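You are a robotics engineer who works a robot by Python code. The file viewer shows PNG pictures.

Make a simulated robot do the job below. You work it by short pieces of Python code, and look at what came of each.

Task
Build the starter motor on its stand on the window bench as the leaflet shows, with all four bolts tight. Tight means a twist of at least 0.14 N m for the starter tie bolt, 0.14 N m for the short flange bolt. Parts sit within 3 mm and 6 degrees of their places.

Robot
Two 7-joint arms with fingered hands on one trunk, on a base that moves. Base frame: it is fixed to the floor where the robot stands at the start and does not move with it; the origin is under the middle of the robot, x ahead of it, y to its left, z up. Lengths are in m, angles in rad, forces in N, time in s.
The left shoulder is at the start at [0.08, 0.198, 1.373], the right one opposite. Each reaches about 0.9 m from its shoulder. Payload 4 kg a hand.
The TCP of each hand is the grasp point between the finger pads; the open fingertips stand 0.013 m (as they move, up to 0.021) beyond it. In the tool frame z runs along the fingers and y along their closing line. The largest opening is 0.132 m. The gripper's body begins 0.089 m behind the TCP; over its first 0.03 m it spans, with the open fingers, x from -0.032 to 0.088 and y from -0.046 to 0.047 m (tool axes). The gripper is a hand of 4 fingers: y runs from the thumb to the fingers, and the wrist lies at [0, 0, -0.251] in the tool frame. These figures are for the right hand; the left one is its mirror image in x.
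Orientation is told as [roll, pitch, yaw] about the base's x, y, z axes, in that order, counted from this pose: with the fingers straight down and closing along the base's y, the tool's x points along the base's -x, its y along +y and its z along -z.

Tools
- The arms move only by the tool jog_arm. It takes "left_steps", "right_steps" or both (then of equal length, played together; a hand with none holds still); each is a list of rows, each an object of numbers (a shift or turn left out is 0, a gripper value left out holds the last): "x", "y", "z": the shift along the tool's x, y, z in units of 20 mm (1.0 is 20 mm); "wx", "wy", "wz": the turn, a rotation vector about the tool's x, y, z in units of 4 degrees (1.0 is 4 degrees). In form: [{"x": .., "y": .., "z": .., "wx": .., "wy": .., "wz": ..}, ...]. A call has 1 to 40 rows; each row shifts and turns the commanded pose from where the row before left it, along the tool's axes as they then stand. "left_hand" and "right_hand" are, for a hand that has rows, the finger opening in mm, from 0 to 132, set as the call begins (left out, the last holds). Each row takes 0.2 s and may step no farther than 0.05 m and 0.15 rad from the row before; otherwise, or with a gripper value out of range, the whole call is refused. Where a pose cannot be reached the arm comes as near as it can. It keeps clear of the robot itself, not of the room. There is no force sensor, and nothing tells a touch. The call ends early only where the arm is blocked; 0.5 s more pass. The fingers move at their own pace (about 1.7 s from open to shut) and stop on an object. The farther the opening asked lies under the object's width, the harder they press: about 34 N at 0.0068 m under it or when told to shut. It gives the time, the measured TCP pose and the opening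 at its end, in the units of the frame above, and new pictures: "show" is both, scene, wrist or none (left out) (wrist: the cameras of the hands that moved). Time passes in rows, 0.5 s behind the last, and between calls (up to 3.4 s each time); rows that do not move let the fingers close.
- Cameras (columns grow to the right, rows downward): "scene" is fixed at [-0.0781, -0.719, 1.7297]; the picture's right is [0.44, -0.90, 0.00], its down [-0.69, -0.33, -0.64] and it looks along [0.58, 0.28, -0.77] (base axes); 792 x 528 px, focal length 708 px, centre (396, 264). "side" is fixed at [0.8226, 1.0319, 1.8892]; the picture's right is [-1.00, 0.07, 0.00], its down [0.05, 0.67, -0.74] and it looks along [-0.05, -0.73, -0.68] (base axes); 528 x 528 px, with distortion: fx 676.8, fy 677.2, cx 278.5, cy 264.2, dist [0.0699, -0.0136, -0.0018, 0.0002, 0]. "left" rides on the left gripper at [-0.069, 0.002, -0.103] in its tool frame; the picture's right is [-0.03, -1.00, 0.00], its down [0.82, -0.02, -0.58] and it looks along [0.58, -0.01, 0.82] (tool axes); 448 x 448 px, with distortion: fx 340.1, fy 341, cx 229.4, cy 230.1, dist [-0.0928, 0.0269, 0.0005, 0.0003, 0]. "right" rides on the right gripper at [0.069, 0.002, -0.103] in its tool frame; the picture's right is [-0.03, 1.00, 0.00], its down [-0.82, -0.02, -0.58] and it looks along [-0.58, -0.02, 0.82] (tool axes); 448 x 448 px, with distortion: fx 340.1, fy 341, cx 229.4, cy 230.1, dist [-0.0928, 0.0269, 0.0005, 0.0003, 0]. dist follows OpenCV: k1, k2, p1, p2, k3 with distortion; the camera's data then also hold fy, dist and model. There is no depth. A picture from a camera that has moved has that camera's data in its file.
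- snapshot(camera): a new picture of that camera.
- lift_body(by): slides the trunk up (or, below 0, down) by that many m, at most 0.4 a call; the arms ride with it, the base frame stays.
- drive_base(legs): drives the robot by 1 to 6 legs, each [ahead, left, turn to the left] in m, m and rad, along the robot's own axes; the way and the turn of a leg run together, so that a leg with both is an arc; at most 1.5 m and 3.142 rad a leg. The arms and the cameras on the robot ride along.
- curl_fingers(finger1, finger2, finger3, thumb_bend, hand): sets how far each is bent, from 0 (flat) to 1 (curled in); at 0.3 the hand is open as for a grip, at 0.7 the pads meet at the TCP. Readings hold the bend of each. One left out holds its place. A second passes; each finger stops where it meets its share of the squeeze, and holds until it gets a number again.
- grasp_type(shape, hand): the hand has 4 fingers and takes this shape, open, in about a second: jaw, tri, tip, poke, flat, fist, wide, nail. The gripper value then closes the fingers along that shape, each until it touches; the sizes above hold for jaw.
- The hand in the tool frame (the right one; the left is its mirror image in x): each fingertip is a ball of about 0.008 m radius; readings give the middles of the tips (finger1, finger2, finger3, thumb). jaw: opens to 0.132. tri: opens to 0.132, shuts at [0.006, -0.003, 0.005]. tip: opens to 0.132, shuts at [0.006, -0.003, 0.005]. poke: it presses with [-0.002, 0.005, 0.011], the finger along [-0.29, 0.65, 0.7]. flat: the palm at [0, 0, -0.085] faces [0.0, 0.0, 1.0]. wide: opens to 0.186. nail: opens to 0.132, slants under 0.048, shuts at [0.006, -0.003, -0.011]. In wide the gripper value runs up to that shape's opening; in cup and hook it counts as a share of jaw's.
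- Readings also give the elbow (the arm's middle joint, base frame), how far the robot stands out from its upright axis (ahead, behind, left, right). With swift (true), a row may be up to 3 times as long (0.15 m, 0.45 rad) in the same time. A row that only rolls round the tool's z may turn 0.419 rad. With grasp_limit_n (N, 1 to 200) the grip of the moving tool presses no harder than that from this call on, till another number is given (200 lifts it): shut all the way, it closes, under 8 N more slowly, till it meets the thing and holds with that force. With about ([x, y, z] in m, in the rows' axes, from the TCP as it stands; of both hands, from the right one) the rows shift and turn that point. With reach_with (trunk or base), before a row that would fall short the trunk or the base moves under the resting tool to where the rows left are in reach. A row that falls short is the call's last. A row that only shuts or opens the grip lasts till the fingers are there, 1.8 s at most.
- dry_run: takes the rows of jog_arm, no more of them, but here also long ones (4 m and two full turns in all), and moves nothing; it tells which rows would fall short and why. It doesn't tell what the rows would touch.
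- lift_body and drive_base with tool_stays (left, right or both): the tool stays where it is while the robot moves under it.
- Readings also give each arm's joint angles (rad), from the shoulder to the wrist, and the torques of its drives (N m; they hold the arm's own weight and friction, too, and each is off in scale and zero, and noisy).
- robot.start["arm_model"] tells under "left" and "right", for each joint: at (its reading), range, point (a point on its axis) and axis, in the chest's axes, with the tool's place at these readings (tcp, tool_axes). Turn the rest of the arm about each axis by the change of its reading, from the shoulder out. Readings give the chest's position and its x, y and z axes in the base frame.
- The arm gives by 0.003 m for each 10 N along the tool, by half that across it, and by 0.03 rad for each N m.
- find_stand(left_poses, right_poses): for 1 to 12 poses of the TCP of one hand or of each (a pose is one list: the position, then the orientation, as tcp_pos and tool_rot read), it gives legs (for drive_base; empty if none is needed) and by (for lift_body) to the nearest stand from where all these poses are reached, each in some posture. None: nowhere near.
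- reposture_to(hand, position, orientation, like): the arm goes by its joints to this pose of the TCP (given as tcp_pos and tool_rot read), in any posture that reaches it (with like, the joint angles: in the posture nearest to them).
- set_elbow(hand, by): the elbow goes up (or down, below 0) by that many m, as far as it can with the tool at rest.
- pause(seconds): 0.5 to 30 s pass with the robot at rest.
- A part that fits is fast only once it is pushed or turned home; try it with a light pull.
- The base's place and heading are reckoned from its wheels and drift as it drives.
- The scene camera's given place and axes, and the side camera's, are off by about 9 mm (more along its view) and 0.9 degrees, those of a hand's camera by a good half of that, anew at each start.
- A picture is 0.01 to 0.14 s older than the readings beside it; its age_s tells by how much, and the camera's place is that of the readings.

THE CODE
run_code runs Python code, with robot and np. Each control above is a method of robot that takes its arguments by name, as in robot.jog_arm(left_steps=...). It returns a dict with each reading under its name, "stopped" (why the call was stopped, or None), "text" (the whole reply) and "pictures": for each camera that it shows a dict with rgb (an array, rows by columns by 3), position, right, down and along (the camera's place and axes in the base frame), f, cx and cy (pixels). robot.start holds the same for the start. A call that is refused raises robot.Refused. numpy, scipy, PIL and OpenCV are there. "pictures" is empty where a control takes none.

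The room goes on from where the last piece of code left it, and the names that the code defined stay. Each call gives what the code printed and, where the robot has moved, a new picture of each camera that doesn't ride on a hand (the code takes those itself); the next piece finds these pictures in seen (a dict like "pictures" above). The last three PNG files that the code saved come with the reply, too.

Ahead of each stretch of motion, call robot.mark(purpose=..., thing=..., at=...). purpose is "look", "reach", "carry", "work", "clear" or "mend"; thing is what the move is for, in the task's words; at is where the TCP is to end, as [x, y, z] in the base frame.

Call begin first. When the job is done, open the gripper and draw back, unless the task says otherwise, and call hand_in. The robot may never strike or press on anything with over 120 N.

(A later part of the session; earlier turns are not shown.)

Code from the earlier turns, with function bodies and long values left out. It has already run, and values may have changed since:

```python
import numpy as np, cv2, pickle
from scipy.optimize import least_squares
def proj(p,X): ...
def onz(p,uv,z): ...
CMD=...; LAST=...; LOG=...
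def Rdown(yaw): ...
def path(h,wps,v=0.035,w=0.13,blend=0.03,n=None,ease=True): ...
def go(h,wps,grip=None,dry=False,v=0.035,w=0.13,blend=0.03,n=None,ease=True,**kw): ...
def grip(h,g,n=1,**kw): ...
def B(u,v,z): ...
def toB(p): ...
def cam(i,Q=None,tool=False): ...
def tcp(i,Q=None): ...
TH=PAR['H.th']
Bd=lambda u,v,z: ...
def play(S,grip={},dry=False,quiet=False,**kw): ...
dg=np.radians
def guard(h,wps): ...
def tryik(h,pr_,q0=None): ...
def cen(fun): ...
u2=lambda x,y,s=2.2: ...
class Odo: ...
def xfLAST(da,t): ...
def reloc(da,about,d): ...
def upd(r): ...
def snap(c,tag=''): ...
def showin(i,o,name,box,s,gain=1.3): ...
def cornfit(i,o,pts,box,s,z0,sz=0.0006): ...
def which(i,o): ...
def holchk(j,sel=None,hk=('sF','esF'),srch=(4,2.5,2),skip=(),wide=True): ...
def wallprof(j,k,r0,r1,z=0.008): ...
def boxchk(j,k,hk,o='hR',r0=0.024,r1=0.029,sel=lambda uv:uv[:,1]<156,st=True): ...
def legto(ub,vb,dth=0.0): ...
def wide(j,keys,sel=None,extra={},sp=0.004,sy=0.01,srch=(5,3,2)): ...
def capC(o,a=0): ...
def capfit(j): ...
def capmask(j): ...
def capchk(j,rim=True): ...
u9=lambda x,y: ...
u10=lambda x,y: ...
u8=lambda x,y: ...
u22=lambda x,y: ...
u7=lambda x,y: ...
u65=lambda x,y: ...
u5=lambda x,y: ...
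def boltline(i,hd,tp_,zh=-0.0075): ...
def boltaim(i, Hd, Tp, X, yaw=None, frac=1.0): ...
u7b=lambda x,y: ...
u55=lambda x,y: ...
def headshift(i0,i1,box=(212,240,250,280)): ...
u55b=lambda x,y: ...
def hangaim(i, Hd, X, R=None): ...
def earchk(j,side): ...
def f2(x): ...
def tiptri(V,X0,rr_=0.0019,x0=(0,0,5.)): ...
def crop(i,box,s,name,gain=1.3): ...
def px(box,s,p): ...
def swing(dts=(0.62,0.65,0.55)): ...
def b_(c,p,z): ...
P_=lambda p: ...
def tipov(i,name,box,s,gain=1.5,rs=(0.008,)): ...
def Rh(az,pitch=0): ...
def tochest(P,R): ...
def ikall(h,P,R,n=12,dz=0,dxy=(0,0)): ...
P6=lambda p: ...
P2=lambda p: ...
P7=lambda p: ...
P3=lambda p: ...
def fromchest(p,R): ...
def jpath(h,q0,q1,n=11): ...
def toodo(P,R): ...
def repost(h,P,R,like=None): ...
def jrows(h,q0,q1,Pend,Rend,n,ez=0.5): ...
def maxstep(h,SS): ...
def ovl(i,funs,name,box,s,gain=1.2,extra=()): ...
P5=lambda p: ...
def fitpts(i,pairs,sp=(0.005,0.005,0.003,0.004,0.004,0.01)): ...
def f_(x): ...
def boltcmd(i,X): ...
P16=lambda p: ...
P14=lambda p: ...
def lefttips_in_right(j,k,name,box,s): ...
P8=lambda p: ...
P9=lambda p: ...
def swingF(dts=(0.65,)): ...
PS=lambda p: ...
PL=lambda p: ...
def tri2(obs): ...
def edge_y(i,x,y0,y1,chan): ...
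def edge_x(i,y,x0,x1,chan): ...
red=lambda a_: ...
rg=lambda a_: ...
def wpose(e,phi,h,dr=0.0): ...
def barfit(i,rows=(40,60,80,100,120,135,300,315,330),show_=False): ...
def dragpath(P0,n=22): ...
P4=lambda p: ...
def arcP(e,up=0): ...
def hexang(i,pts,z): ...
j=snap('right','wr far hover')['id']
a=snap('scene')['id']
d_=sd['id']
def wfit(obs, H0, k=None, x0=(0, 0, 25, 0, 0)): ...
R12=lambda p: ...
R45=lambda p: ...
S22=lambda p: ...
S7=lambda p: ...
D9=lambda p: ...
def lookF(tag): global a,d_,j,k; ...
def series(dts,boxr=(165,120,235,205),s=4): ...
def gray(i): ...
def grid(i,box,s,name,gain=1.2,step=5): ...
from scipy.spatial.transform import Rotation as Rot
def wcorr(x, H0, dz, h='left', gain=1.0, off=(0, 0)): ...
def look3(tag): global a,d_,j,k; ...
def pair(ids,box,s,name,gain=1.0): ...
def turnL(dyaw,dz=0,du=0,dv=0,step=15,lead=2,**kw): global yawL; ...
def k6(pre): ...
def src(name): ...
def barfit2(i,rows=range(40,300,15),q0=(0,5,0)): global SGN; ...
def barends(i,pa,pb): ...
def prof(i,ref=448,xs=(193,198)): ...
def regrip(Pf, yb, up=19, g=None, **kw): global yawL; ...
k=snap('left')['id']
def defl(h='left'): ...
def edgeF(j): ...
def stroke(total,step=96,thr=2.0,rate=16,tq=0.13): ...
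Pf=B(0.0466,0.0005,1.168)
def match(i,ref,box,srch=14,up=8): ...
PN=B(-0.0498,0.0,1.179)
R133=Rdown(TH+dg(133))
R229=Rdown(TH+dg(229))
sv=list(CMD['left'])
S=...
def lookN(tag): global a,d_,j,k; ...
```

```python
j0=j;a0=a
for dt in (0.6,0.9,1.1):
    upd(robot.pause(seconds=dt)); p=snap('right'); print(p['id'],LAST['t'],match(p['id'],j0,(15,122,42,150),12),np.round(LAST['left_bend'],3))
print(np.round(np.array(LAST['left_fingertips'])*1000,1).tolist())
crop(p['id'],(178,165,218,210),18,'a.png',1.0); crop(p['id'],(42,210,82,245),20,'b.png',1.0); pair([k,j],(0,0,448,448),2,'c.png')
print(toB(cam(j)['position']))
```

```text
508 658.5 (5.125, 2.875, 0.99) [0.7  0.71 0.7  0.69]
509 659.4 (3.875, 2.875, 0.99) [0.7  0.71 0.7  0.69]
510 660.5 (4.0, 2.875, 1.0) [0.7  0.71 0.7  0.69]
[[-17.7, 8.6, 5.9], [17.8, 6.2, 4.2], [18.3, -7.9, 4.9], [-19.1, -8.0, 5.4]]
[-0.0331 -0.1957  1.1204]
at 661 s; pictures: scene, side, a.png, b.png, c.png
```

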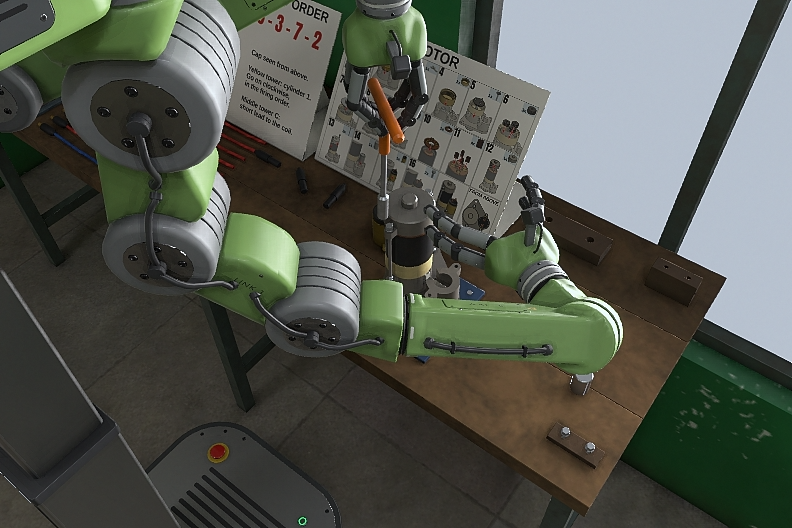

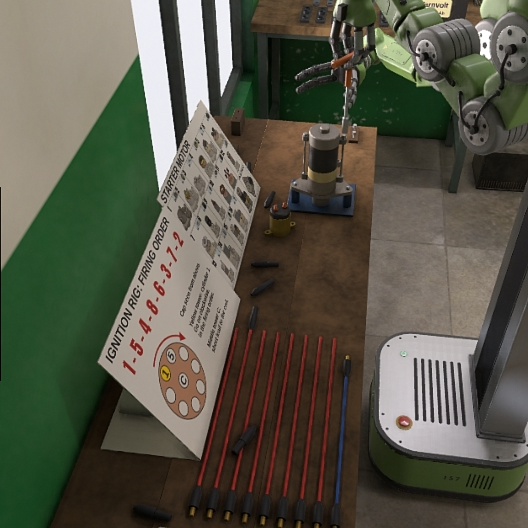

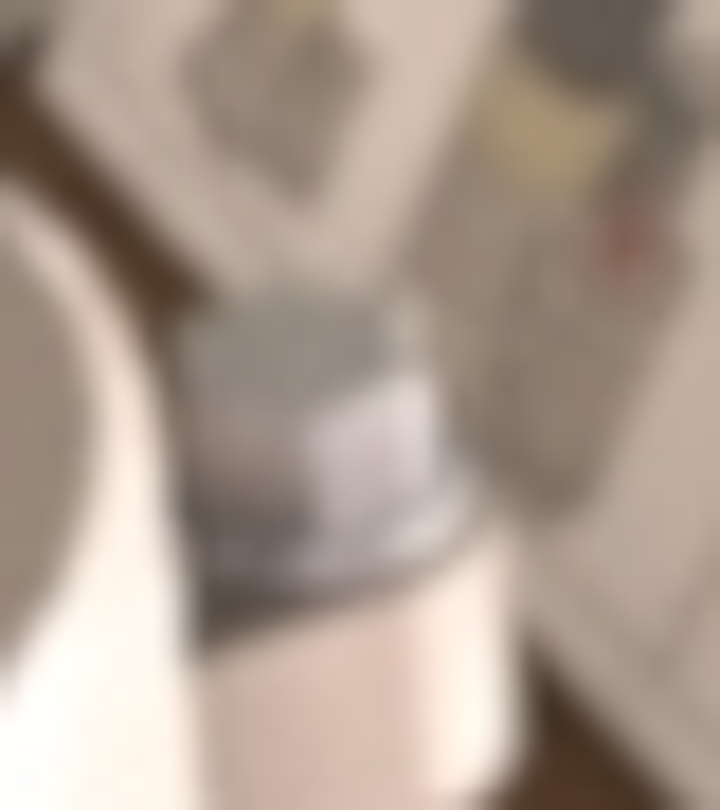

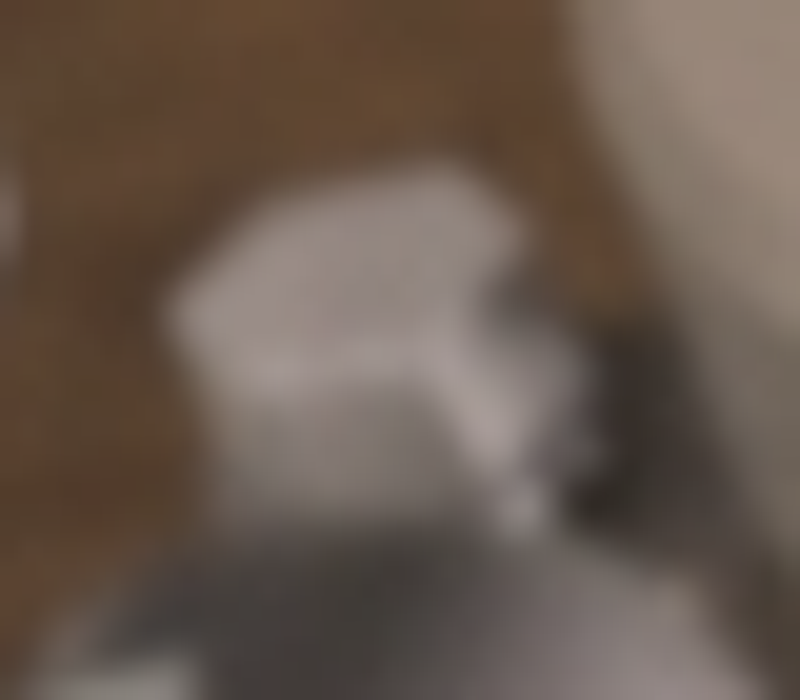

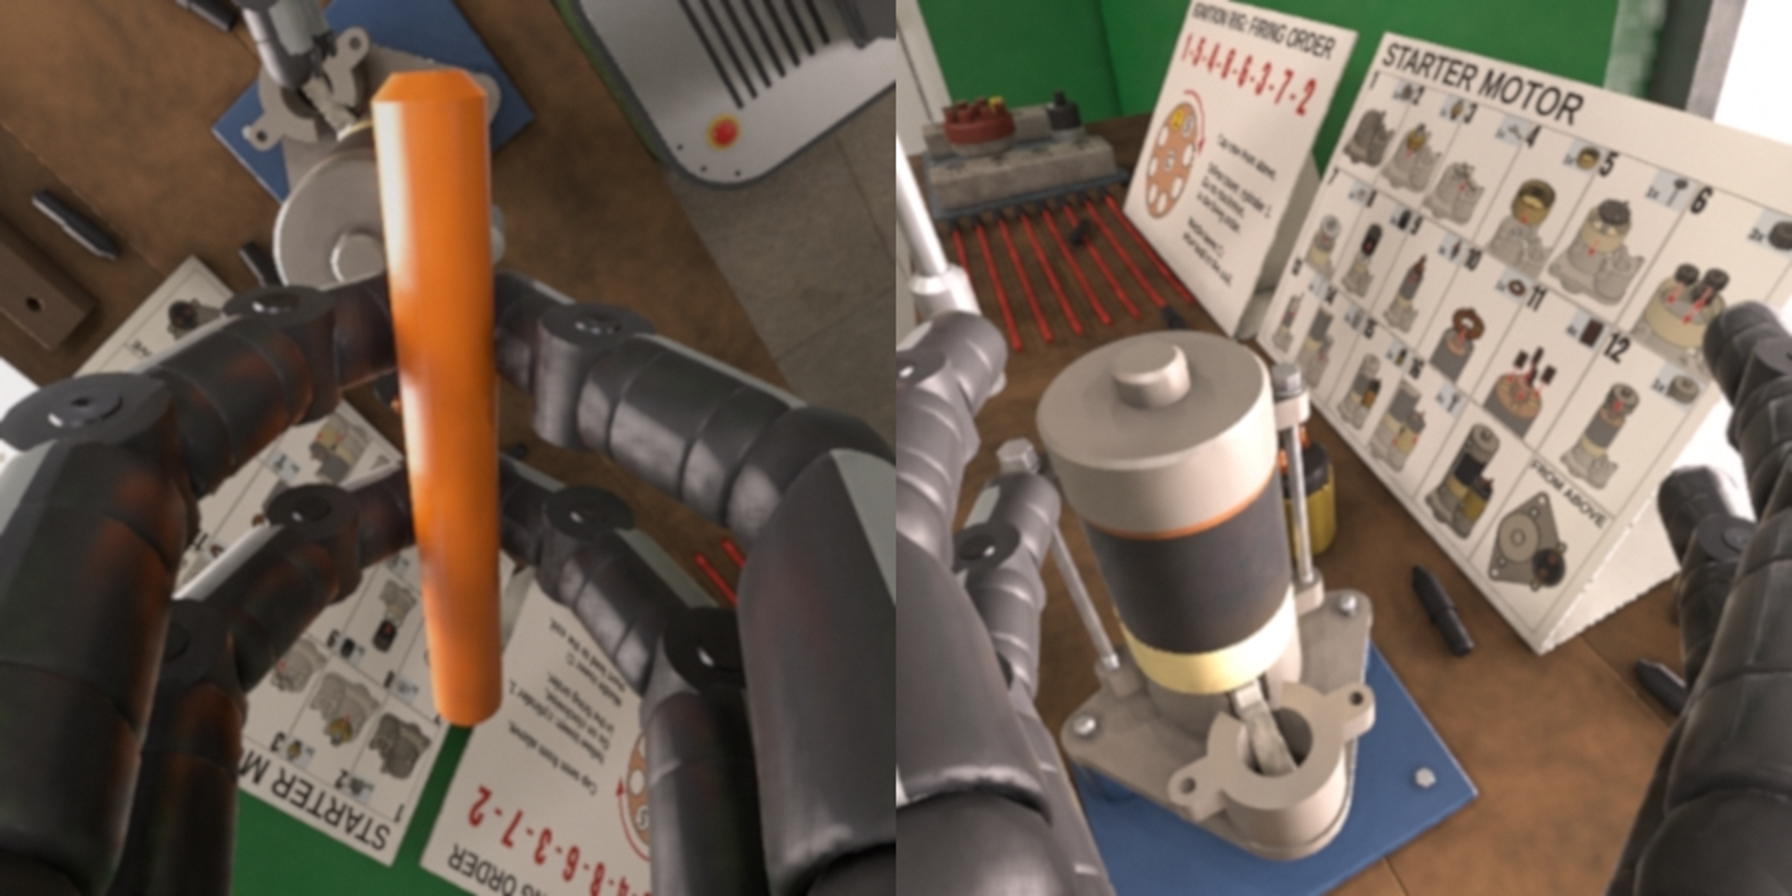

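```python
robot.mark(purpose='look',thing='near tie bolt head past the right fingers',at=list(CMD['right'][0]))
upd(robot.curl_fingers(finger3=0.08,thumb_bend=0.08,hand='right'))
pts=[(42+x/20-0.5,210+y/20-0.5) for x,y in [(165,310),(272,200),(450,160),(525,232),(430,345),(245,385)]]
src('hexang'); print(hexang(510,pts,0.9845))
lookN('n1'); print(match(j,510,(15,122,42,150),12),LAST['left_bend'])
```

```text
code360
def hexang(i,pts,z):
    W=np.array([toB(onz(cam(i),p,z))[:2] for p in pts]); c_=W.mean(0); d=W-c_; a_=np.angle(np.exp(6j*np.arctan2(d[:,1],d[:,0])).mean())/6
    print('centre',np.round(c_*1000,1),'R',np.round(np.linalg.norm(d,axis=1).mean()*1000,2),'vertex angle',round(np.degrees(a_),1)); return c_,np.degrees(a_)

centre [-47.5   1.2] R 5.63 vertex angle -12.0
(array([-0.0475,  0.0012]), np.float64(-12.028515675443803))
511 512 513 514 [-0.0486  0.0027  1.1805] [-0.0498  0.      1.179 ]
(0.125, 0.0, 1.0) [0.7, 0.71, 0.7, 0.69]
at 662 s; pictures: scene, side, a.png, b.png, c.png
```

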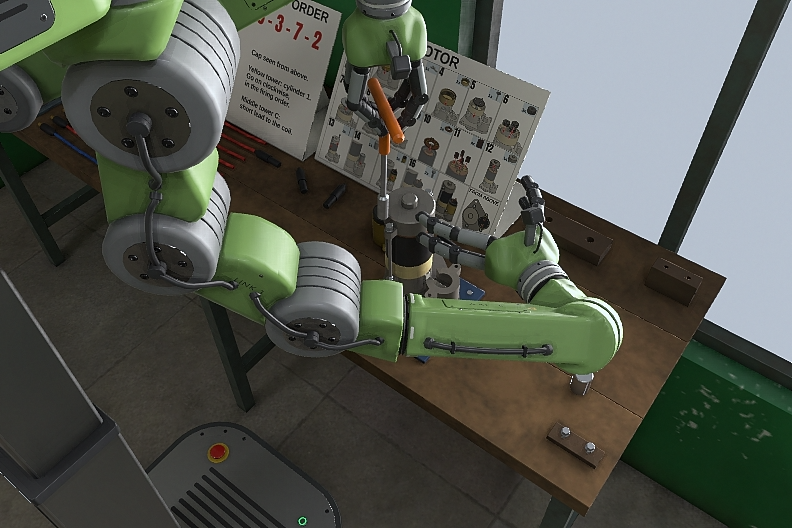

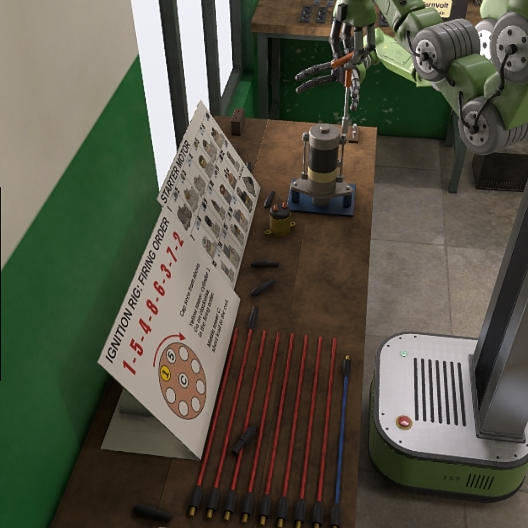

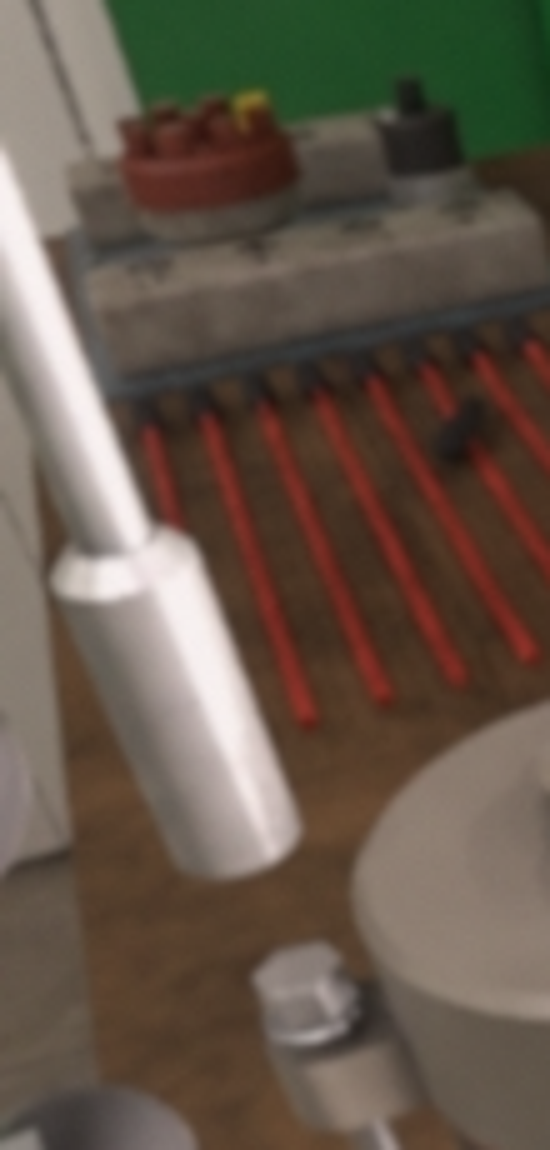

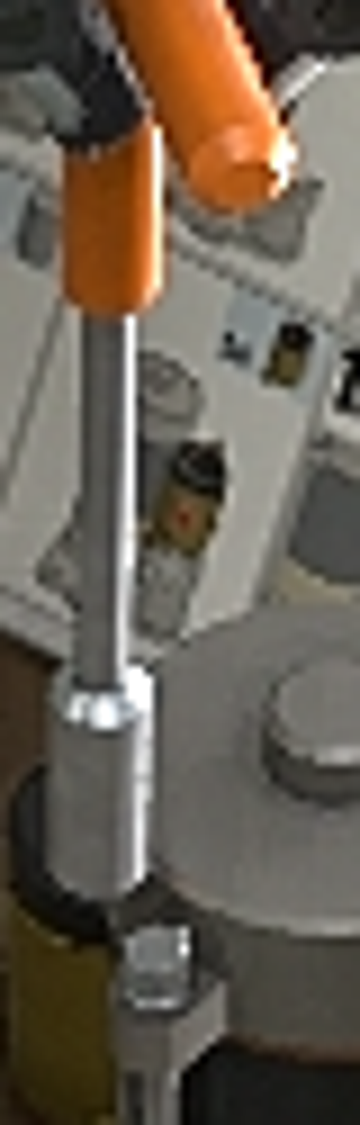

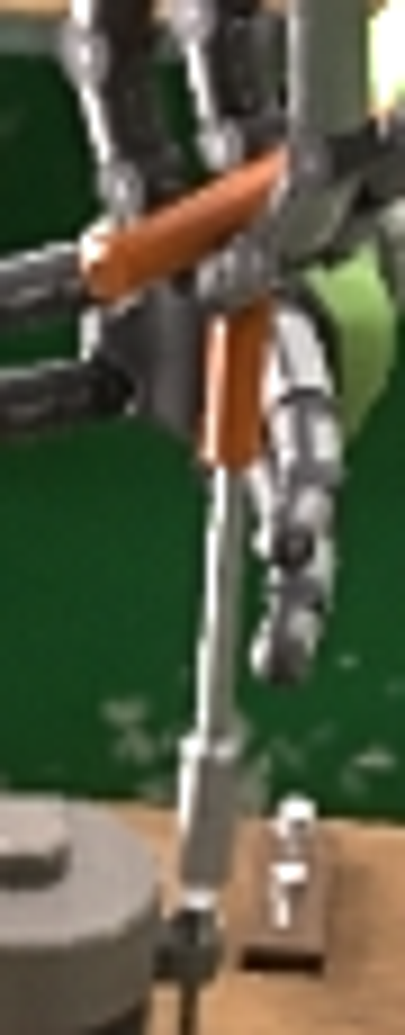

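```python
HN=B(-0.0475,0.0012,0.9845)
hpR,hpS,hpD=(59.4,223.6),(389.4,225.0),(344.0,135.0)
obs=[(cam(j),hpR,[(0.0,(47.2,198.4),True),(0.038,(25.0,143.2),False),(0.06,(12.5,110),False)],1.0),
(cam(a),hpS,[(0.0,(382.95,215.8),True),(0.025,(383.3,204.4),False),(0.13,(384.55,149),False)],0.7),
(cam(d_),hpD,[(0.003,(344.7,132),False),(0.035,(345.2,121.7),False),(0.13,(348.1,81.7),False)],0.7)]
x=wfit(obs,HN)
print('bar centre',np.array([-47.5,1.2])+x[:2]+190*np.tan(dg(x[3:5])))
for c_ in (j,a,d_): print(np.round(np.array(proj(cam(c_),HN)).ravel(),1))
```

```text
socket rel head [-1.48 10.26 14.1 ] lean(u,v) deg [ 1.13 -1.96] sd [0.16 0.6  0.4  0.2  0.45] res [ 0.01  0.01 -0.19  0.22  0.03 -0.05  0.03  0.   -0.04 -0.1   0.32]
bar centre [-45.222    4.9655]
[ 59. 223.]
[388.1 224.5]
[343.9 137.6]
at 662 s; pictures: none, as the robot has not moved
```

```python
def baryaw(i,z=-0.006):
    im=LOG[i]['rgb'].astype(float); ct=cam(i,tool=True); P=[]
    for y in range(60,320,10):
        a_=im[y-1:y+2].mean(0); m=((a_[:,0]-a_[:,2])>45)&(a_[:,0]>90)&((a_[:,1]-a_[:,2])>8); xs=np.where(m[120:330])[0]+120
        if len(xs)<15: continue
        runs=np.split(xs,np.where(np.diff(xs)>6)[0]+1); xs=max(runs,key=len)
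        if len(xs)<25 or len(xs)>75: continue
        P.append(onz(ct,((xs[0]+xs[-1])/2,y),z)*1000)
    P=np.array(P); w=np.ones(len(P),bool)
    for it in range(3):
        c=np.polyfit(P[w,0],P[w,1],1); e=P[:,1]-np.polyval(c,P[:,0]); w=np.abs(e)<max(0.25,2*np.median(np.abs(e)))
    return round(-np.degrees(np.arctan(c[0])),1),round(c[1],2)
for i in (385,459,463,464,500,504,k): print(i,baryaw(i))
pair([k],(0,0,448,448),2,'c.png')
```

```text
385 (np.float64(-0.9), np.float64(0.26))
459 (np.float64(1.0), np.float64(-1.47))
463 (np.float64(0.8), np.float64(0.27))
464 (np.float64(11.9), np.float64(-1.24))
500 (np.float64(1.8), np.float64(1.39))
504 (np.float64(3.1), np.float64(-0.54))
511 (np.float64(3.9), np.float64(-0.02))
at 662 s; pictures: c.png
```

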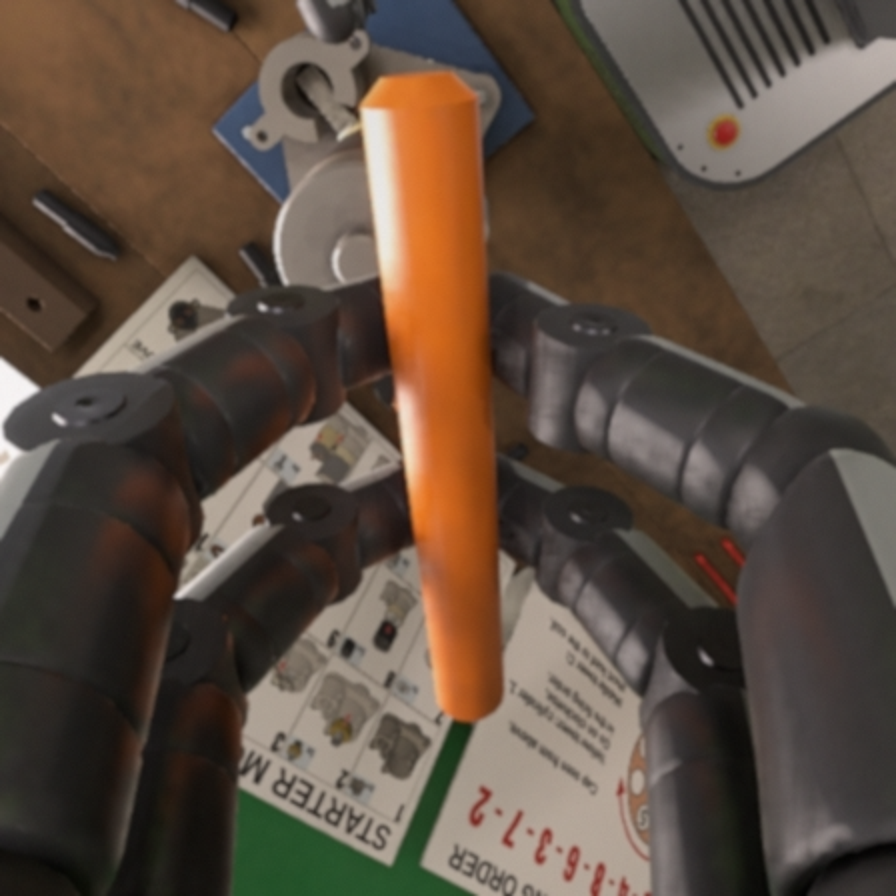

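```python
P1,R1=wcorr(x,HN,9.5,off=(-0.3,0))
Q=Rot.from_rotvec([0,0,dg(-3)]).as_matrix(); Sx=HN.copy(); Sx[2]=P1[2]; P1=Sx+Q@(P1-Sx); R1=Q@R1; yawL=226
print(toB(P1))
robot.mark(purpose='carry',thing='socket wrench upright over the near tie bolt',at=list(P1))
r=go('left',[(P1,R1)],n=5)
lookN('n2'); print(LAST['left_bend'])
```

```text
[-0.0525 -0.0038  1.1746]
left pos [ 0.5481 -0.4036  1.1758] rpy [ 0.043 -0.016 -2.542] | meas-cmd mm [-0.6  1.3  1.2] mrad [-6.5 -0.6  0.1] w 0.0091 t 663.3
515 516 517 518 [-0.0512 -0.0024  1.1756] [-0.0525 -0.0038  1.1746]
[0.67, 0.67, 0.68, 0.69]
at 663 s; pictures: scene, side, a.png, b.png, c.png
```

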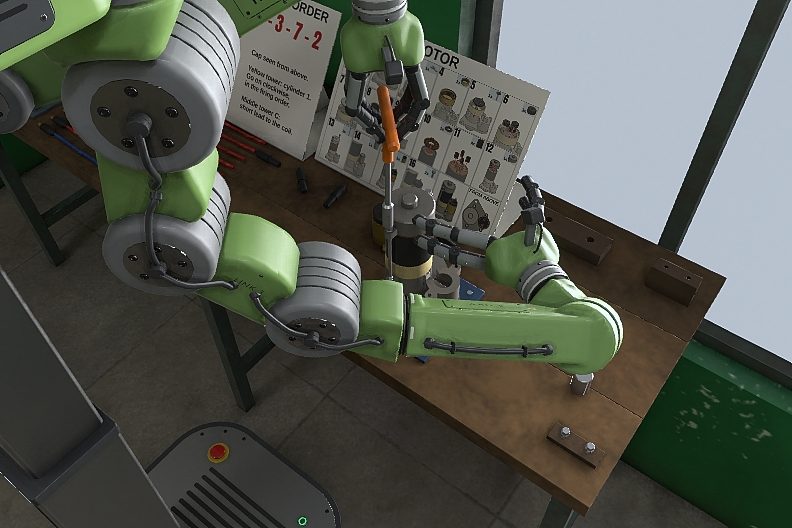

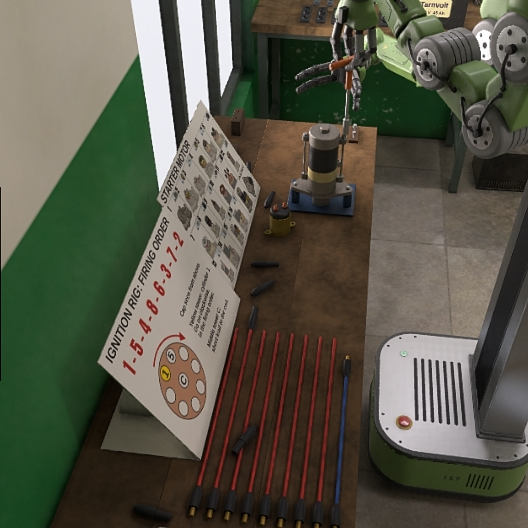

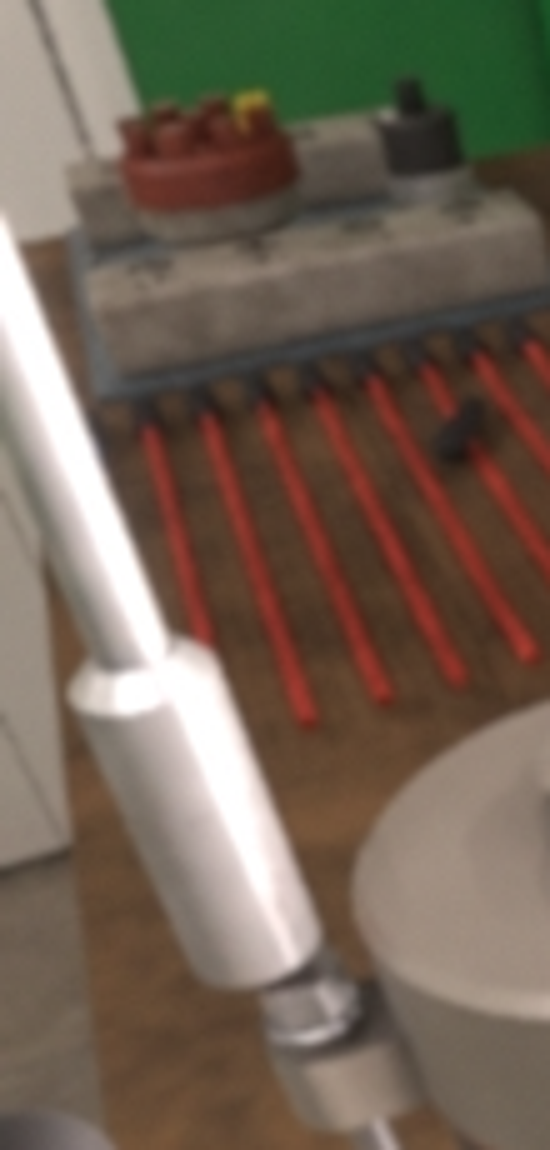

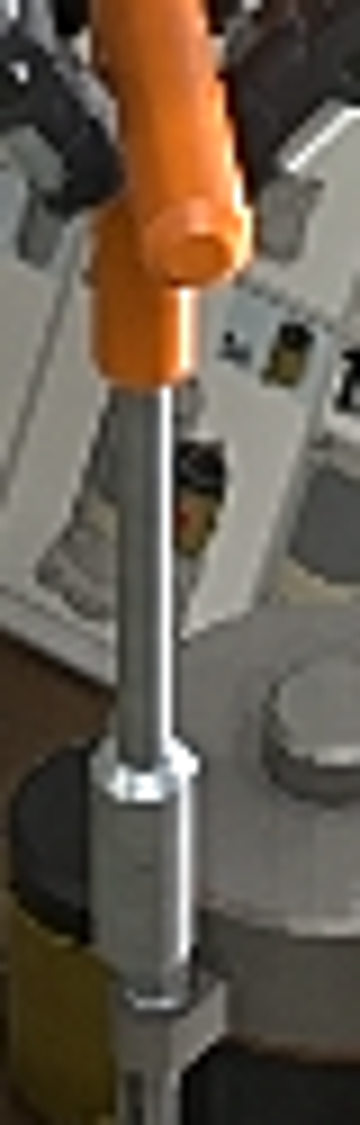

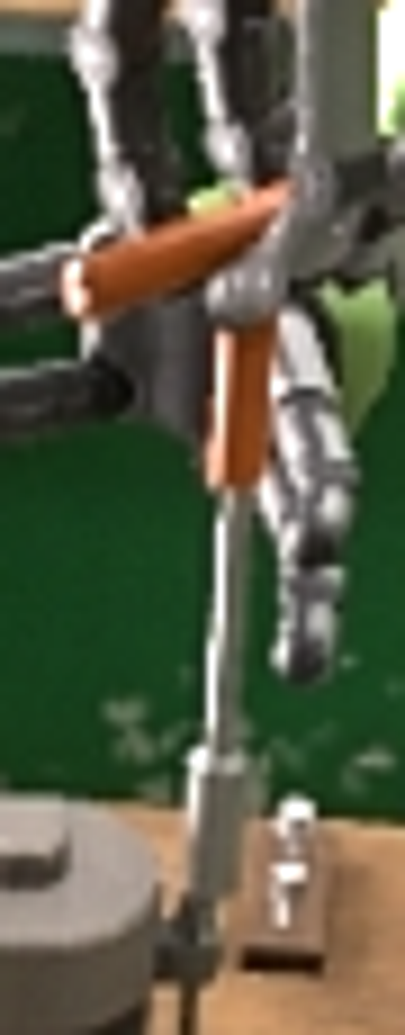

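```python
robot.mark(purpose='mend',thing='steady the cradle under the wrench bar',at=list(CMD['left'][0]))
grip('left',0,grasp_limit_n=7)
upd(robot.pause(seconds=0.8)); p=snap('right')
upd(robot.pause(seconds=0.8))
lookN('n3'); print(LAST['left_bend'],LAST['left_shape'],np.round(np.array(LAST['left_fingertips'])*1000,1).tolist(),baryaw(k,-0.009))
print(match(j,p['id'],(14,122,44,160),12))
```

```text
left pos [ 0.5483 -0.4035  1.1759] rpy [ 0.043 -0.016 -2.542] | meas-cmd mm [-0.4  1.4  1.3] mrad [-6.5 -0.6  0.1] w 0.0033 t 664.2
tips [[-18.5, 6.1, 3.6], [18.9, 13.4, 5.9], [17.7, -12.1, 6.2], [-18.9, -7.0, 3.0]] [0.71, 0.67, 0.67, 0.69]
520 521 522 523 [-0.0511 -0.0023  1.1757] [-0.0525 -0.0038  1.1746]
[0.71, 0.67, 0.67, 0.69] jaw [[-18.2, 4.7, 4.4], [18.9, 13.4, 5.9], [17.7, -12.1, 6.2], [-19.3, -6.5, 4.2]] (np.float64(0.4), np.float64(0.9))
(0.0, 0.0, 0.99)
at 666 s; pictures: scene, side, a.png, b.png, c.png
```

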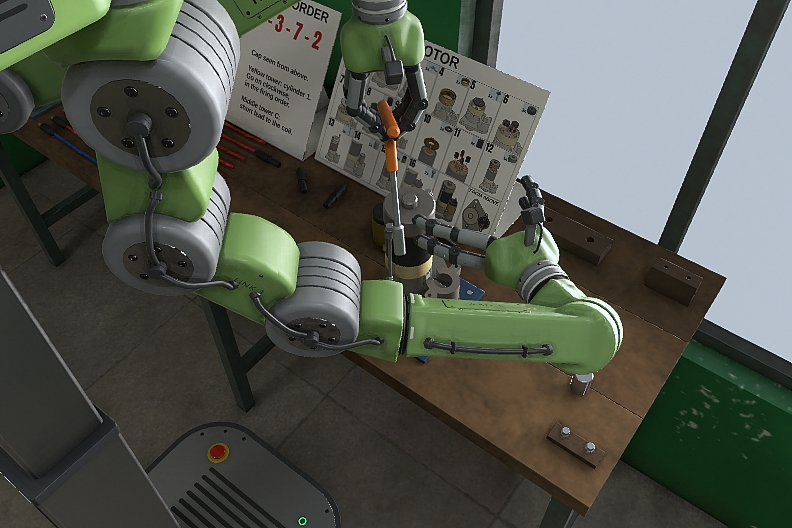

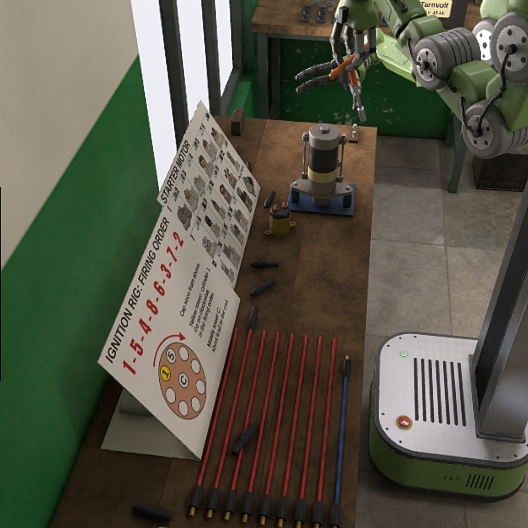

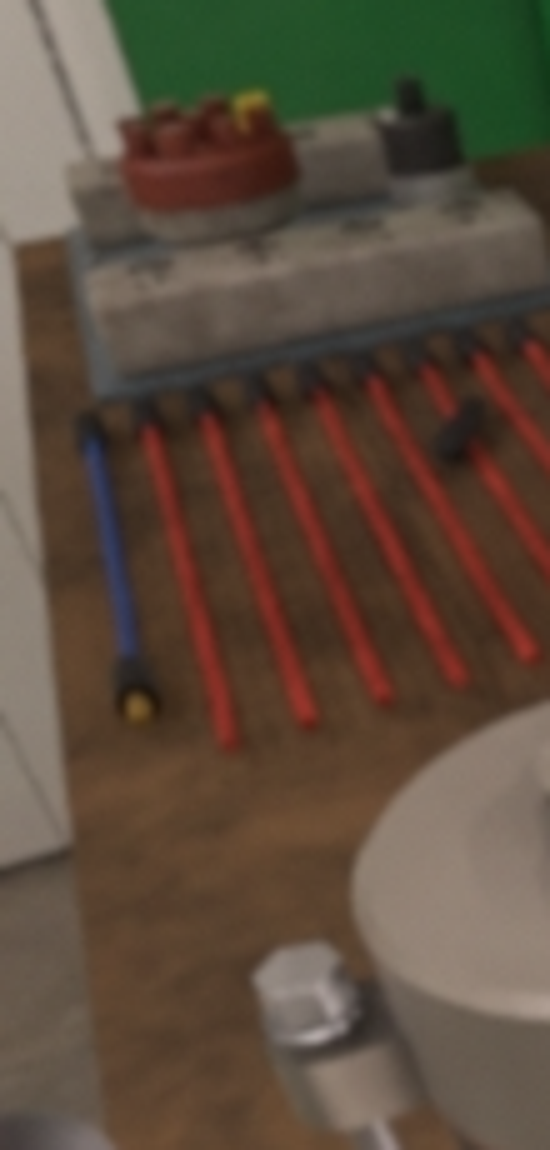

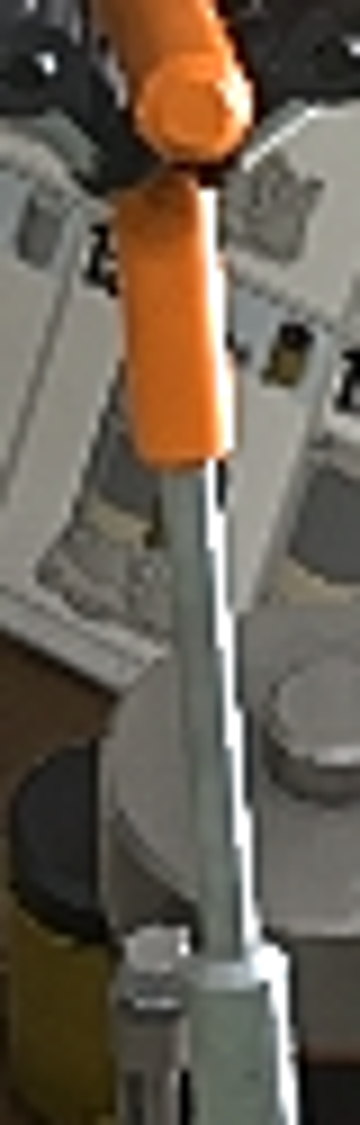

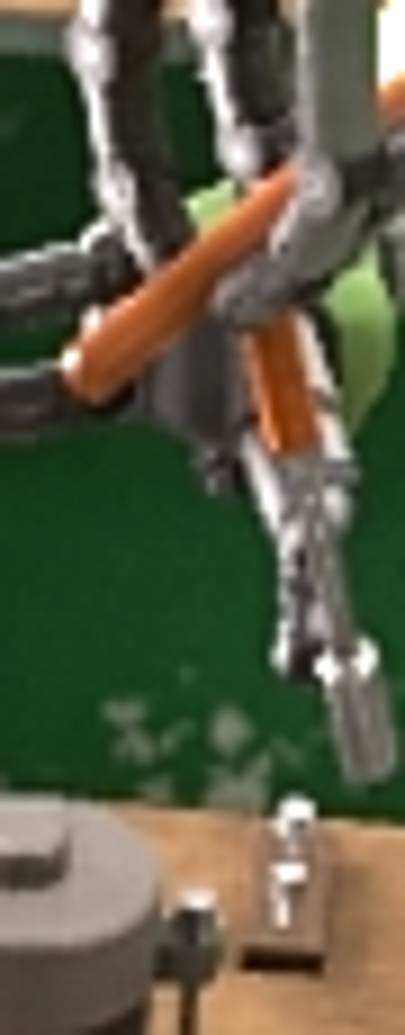

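```python
pair([k,j],(0,0,448,448),2,'a.png'); crop(a,(340,50,500,290),5,'b.png',1.4); crop(d_,(290,10,400,160),7,'c.png',1.4)
print(LAST['left_joint torques'],LAST['right_fingertips'],LAST['right_bend'])
```

```text
[-0.69, 12.69, 13.83, 5.86, 0.09, -0.02, -0.04] [[0.0182, 0.0728, 0.0049], [-0.0178, 0.0729, 0.0054], [-0.0178, -0.0937, -0.006], [0.0191, -0.0953, -0.0067]] [0.31, 0.31, 0.11, 0.1]
at 666 s; pictures: a.png, b.png, c.png
```

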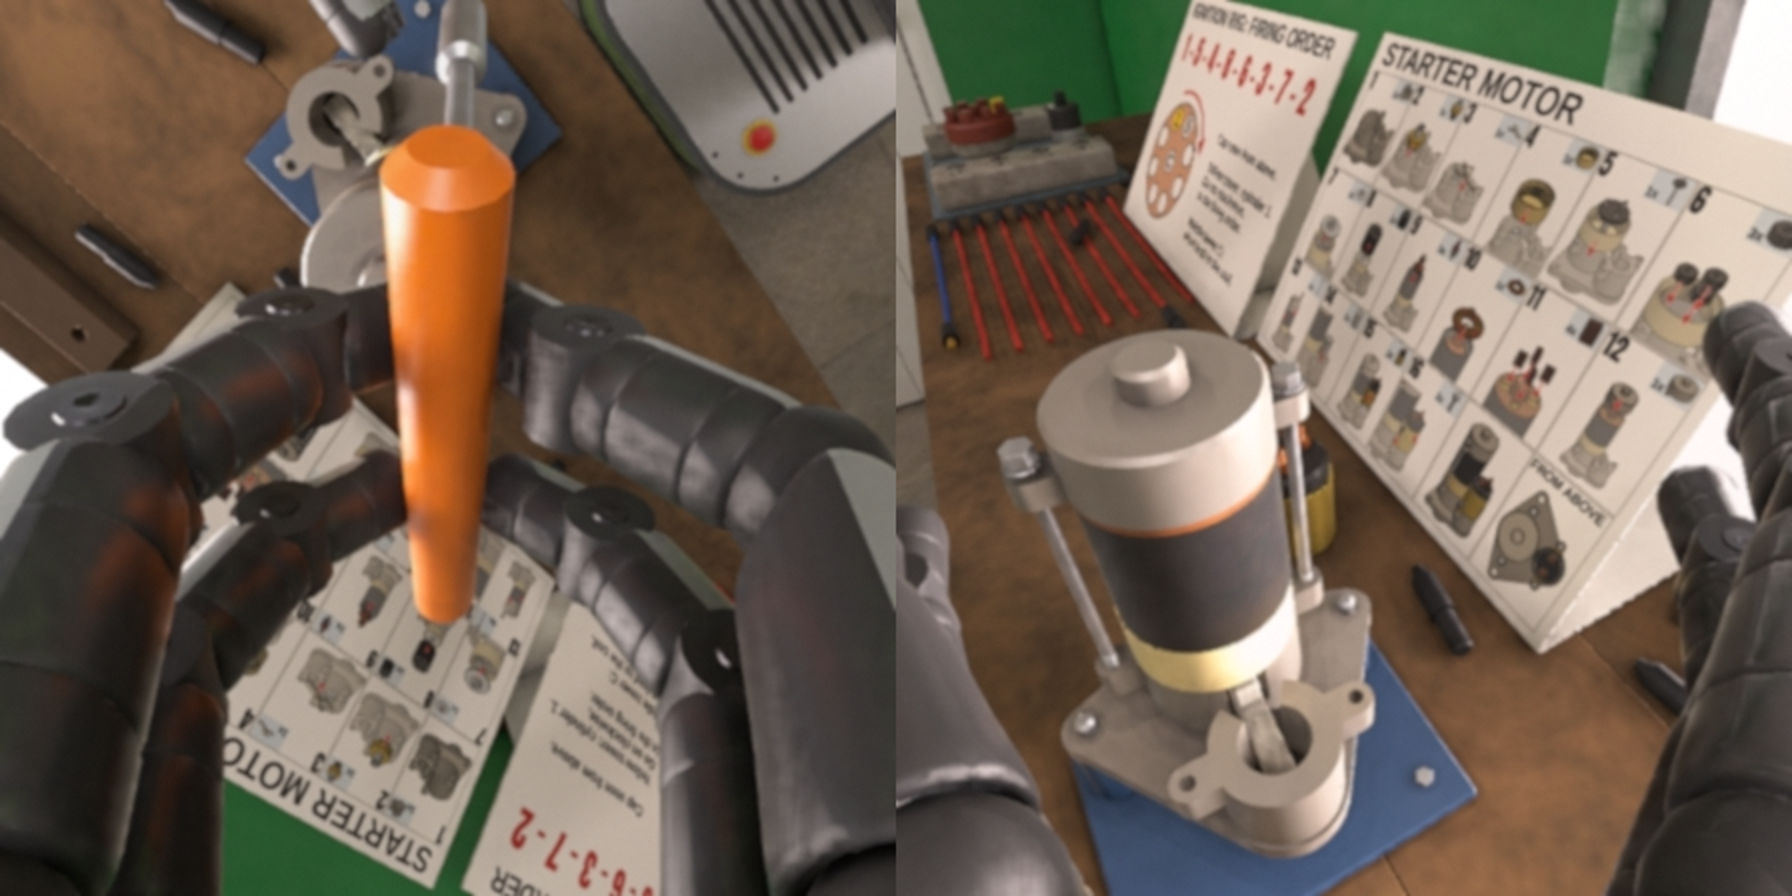

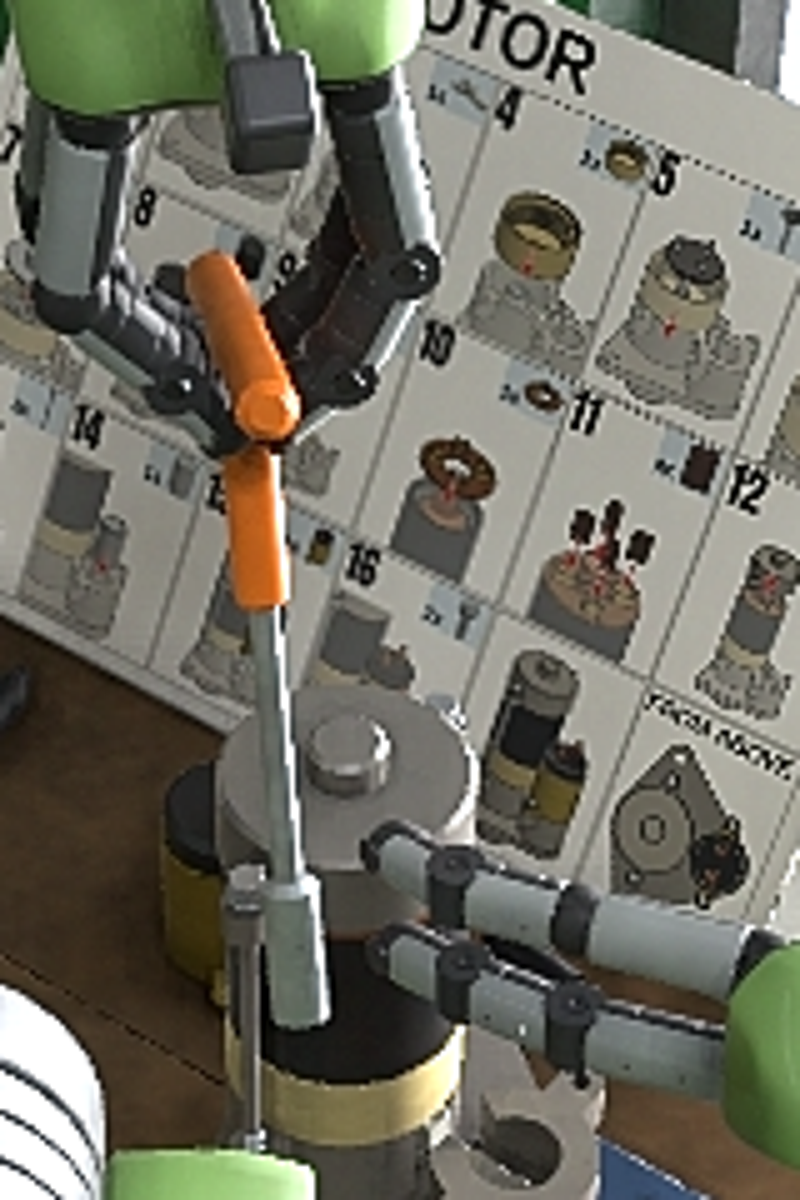

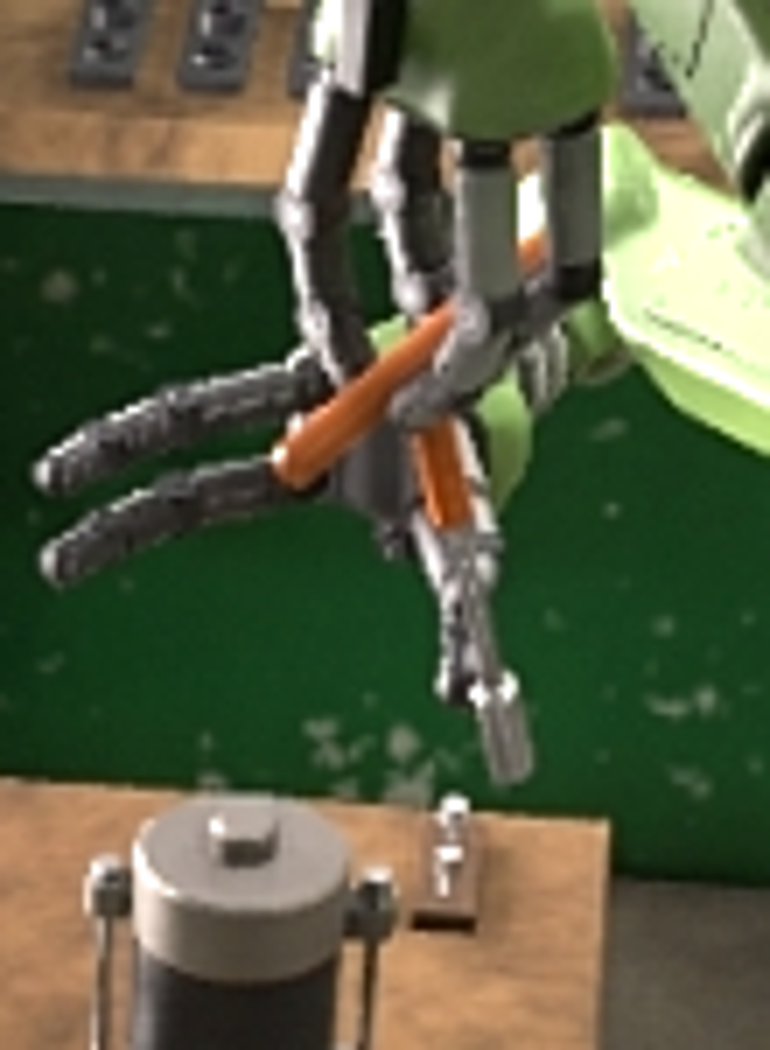

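```python
tp,tR=tcp(k)
def wpose(q):
    Rw=Rot.from_rotvec(q[3:6]).as_matrix(); return tp+tR@(q[:3]/1000),tR@Rw   # bar centre, axes (x along bar, z to the socket)
def off_(c_,hp): return np.array(hp)-np.array(proj(cam(c_),HN)).ravel()
O_=[(k,(-60,0,0),(223.0,75.5),np.zeros(2),1),(k,(0,0,152),(230.5,25.5),np.zeros(2),1),(k,(56,0,0),(221.0,298),np.zeros(2),0.3),
    (a,(0,0,190),(400,252),off_(a,hpS),1),(a,(0,0,152),(398.6,228),off_(a,hpS),0.5),(a,(-60,0,0),(393.5,131.6),off_(a,hpS),1),(a,(60,0,0),(382.3,105),off_(a,hpS),0.5),
    (d_,(0,0,190),(363.3,120.3),np.array([0.1,-0.5]),0.5),(d_,(60,0,0),(330.8,76.5),np.array([0.1,-0.5]),0.3)]
def f_(q):
    C,Rw=wpose(q); return np.concatenate([w*(np.array(proj(cam(i),C+Rw@(np.array(X)/1000))).ravel()+o-np.array(p)) for i,X,p,o,w in O_])
r_=least_squares(f_,[0,0,-2,0,-0.35,0],loss='soft_l1'); q=r_.x; print(np.round(q[:3],1),np.round(np.degrees(q[3:]),1),np.round(r_.fun,1))
C,Rw=wpose(q); Sk=C+Rw@[0,0,0.19]; print('socket',toB(Sk),'bar z at pairs',[round(q[2]+(x_-q[0])*np.tan(-q[4]),1) for x_ in (-18,18)])
# target: wrench upright, bar yaw 229, socket 11 mm over the head
Rt=Rdown(TH+dg(229)); Rl=Rot.from_rotvec(q[3:6]).as_matrix()
R1=Rt@Rl.T; P1=HN+Bd(-0.3,0,11+190)-R1@(q[:3]/1000)
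dP=CMD['left'][0]-tp; dR=CMD['left'][1]@tR.T
P1c,R1c=P1+dP,dR@R1; print(toB(P1c),toB(P1c-R1c[:,2]*0.251))
print(toB(LAST['right_elbow']),toB(CMD['right'][0]-CMD['right'][1][:,2]*0.251),toB(P1c+R1c@[-0.088,0,-0.089]))
go('left',[(P1c,R1c)],dry=True,w=0.05)
```

```text
[ 5.7  0.8 -3.4] [  0.9 -21.8   0.1] [-0.1 -0.1  0.   0.5 -0.  -0.8  0.4  1.  -0.3 -0.2 -0.7 -1.7  0.  -0.2  0.7 -0.3 -0.1  0.8]
socket [-0.0944 -0.0547  1.0038] bar z at pairs [np.float64(-12.8), np.float64(1.6)]
[-0.0524 -0.0028  1.1792] [-0.1162 -0.072   1.4119]
[-0.2929 -0.0882  1.1325] [-0.1128 -0.3262  1.0682] [-0.1284 -0.089   1.2287]
every row is in reach
left fingertips at the last pose, as now bent (base frame): [[0.533, -0.423, 1.17], [0.565, -0.409, 1.182], [0.55, -0.389, 1.181], [0.525, -0.415, 1.169]]
at 666 s; pictures: scene, side
```

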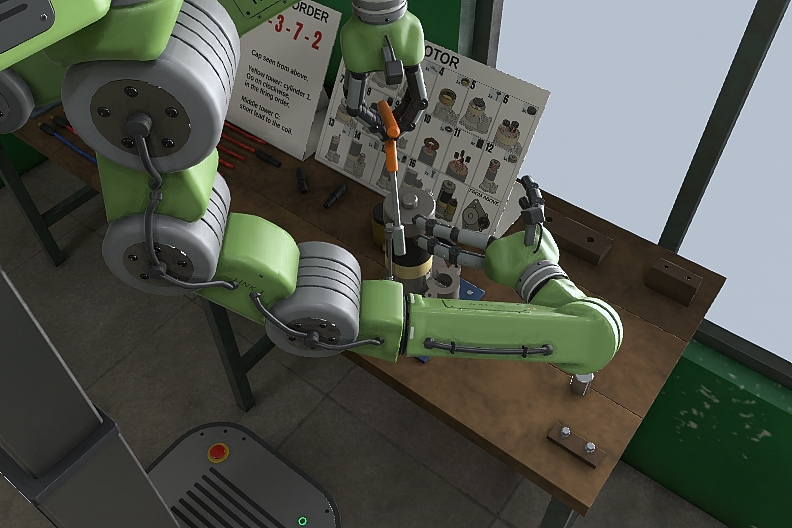

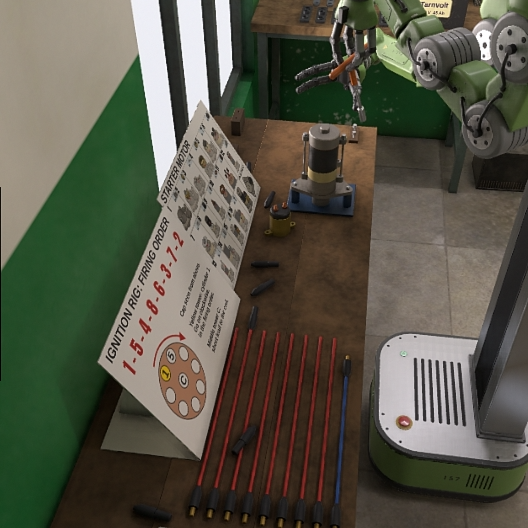

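```python
robot.mark(purpose='carry',thing='socket wrench upright over the near tie bolt',at=list(P1c))
r=go('left',[(P1c,R1c)],w=0.05)
lookN('n4'); print(LAST['left_bend'],np.round(np.array(LAST['left_fingertips'])*1000,1).tolist())
pair([520,k],(0,0,448,448),2,'c.png')
```

```text
left pos [ 0.5485 -0.4022  1.1805] rpy [ 0.018  0.385 -2.486] | meas-cmd mm [-0.6  1.8  1.3] mrad [-4.3 -4.2 -0.1] w 0.0034 t 668.3
524 525 526 527 [-0.0516 -0.001   1.1807] [-0.0524 -0.0028  1.1792]
[0.71, 0.67, 0.68, 0.7] [[-18.2, 4.7, 4.4], [18.9, 13.4, 5.9], [17.7, -12.1, 6.2], [-19.3, -6.5, 4.2]]
at 668 s; pictures: scene, side, a.png, b.png, c.png
```

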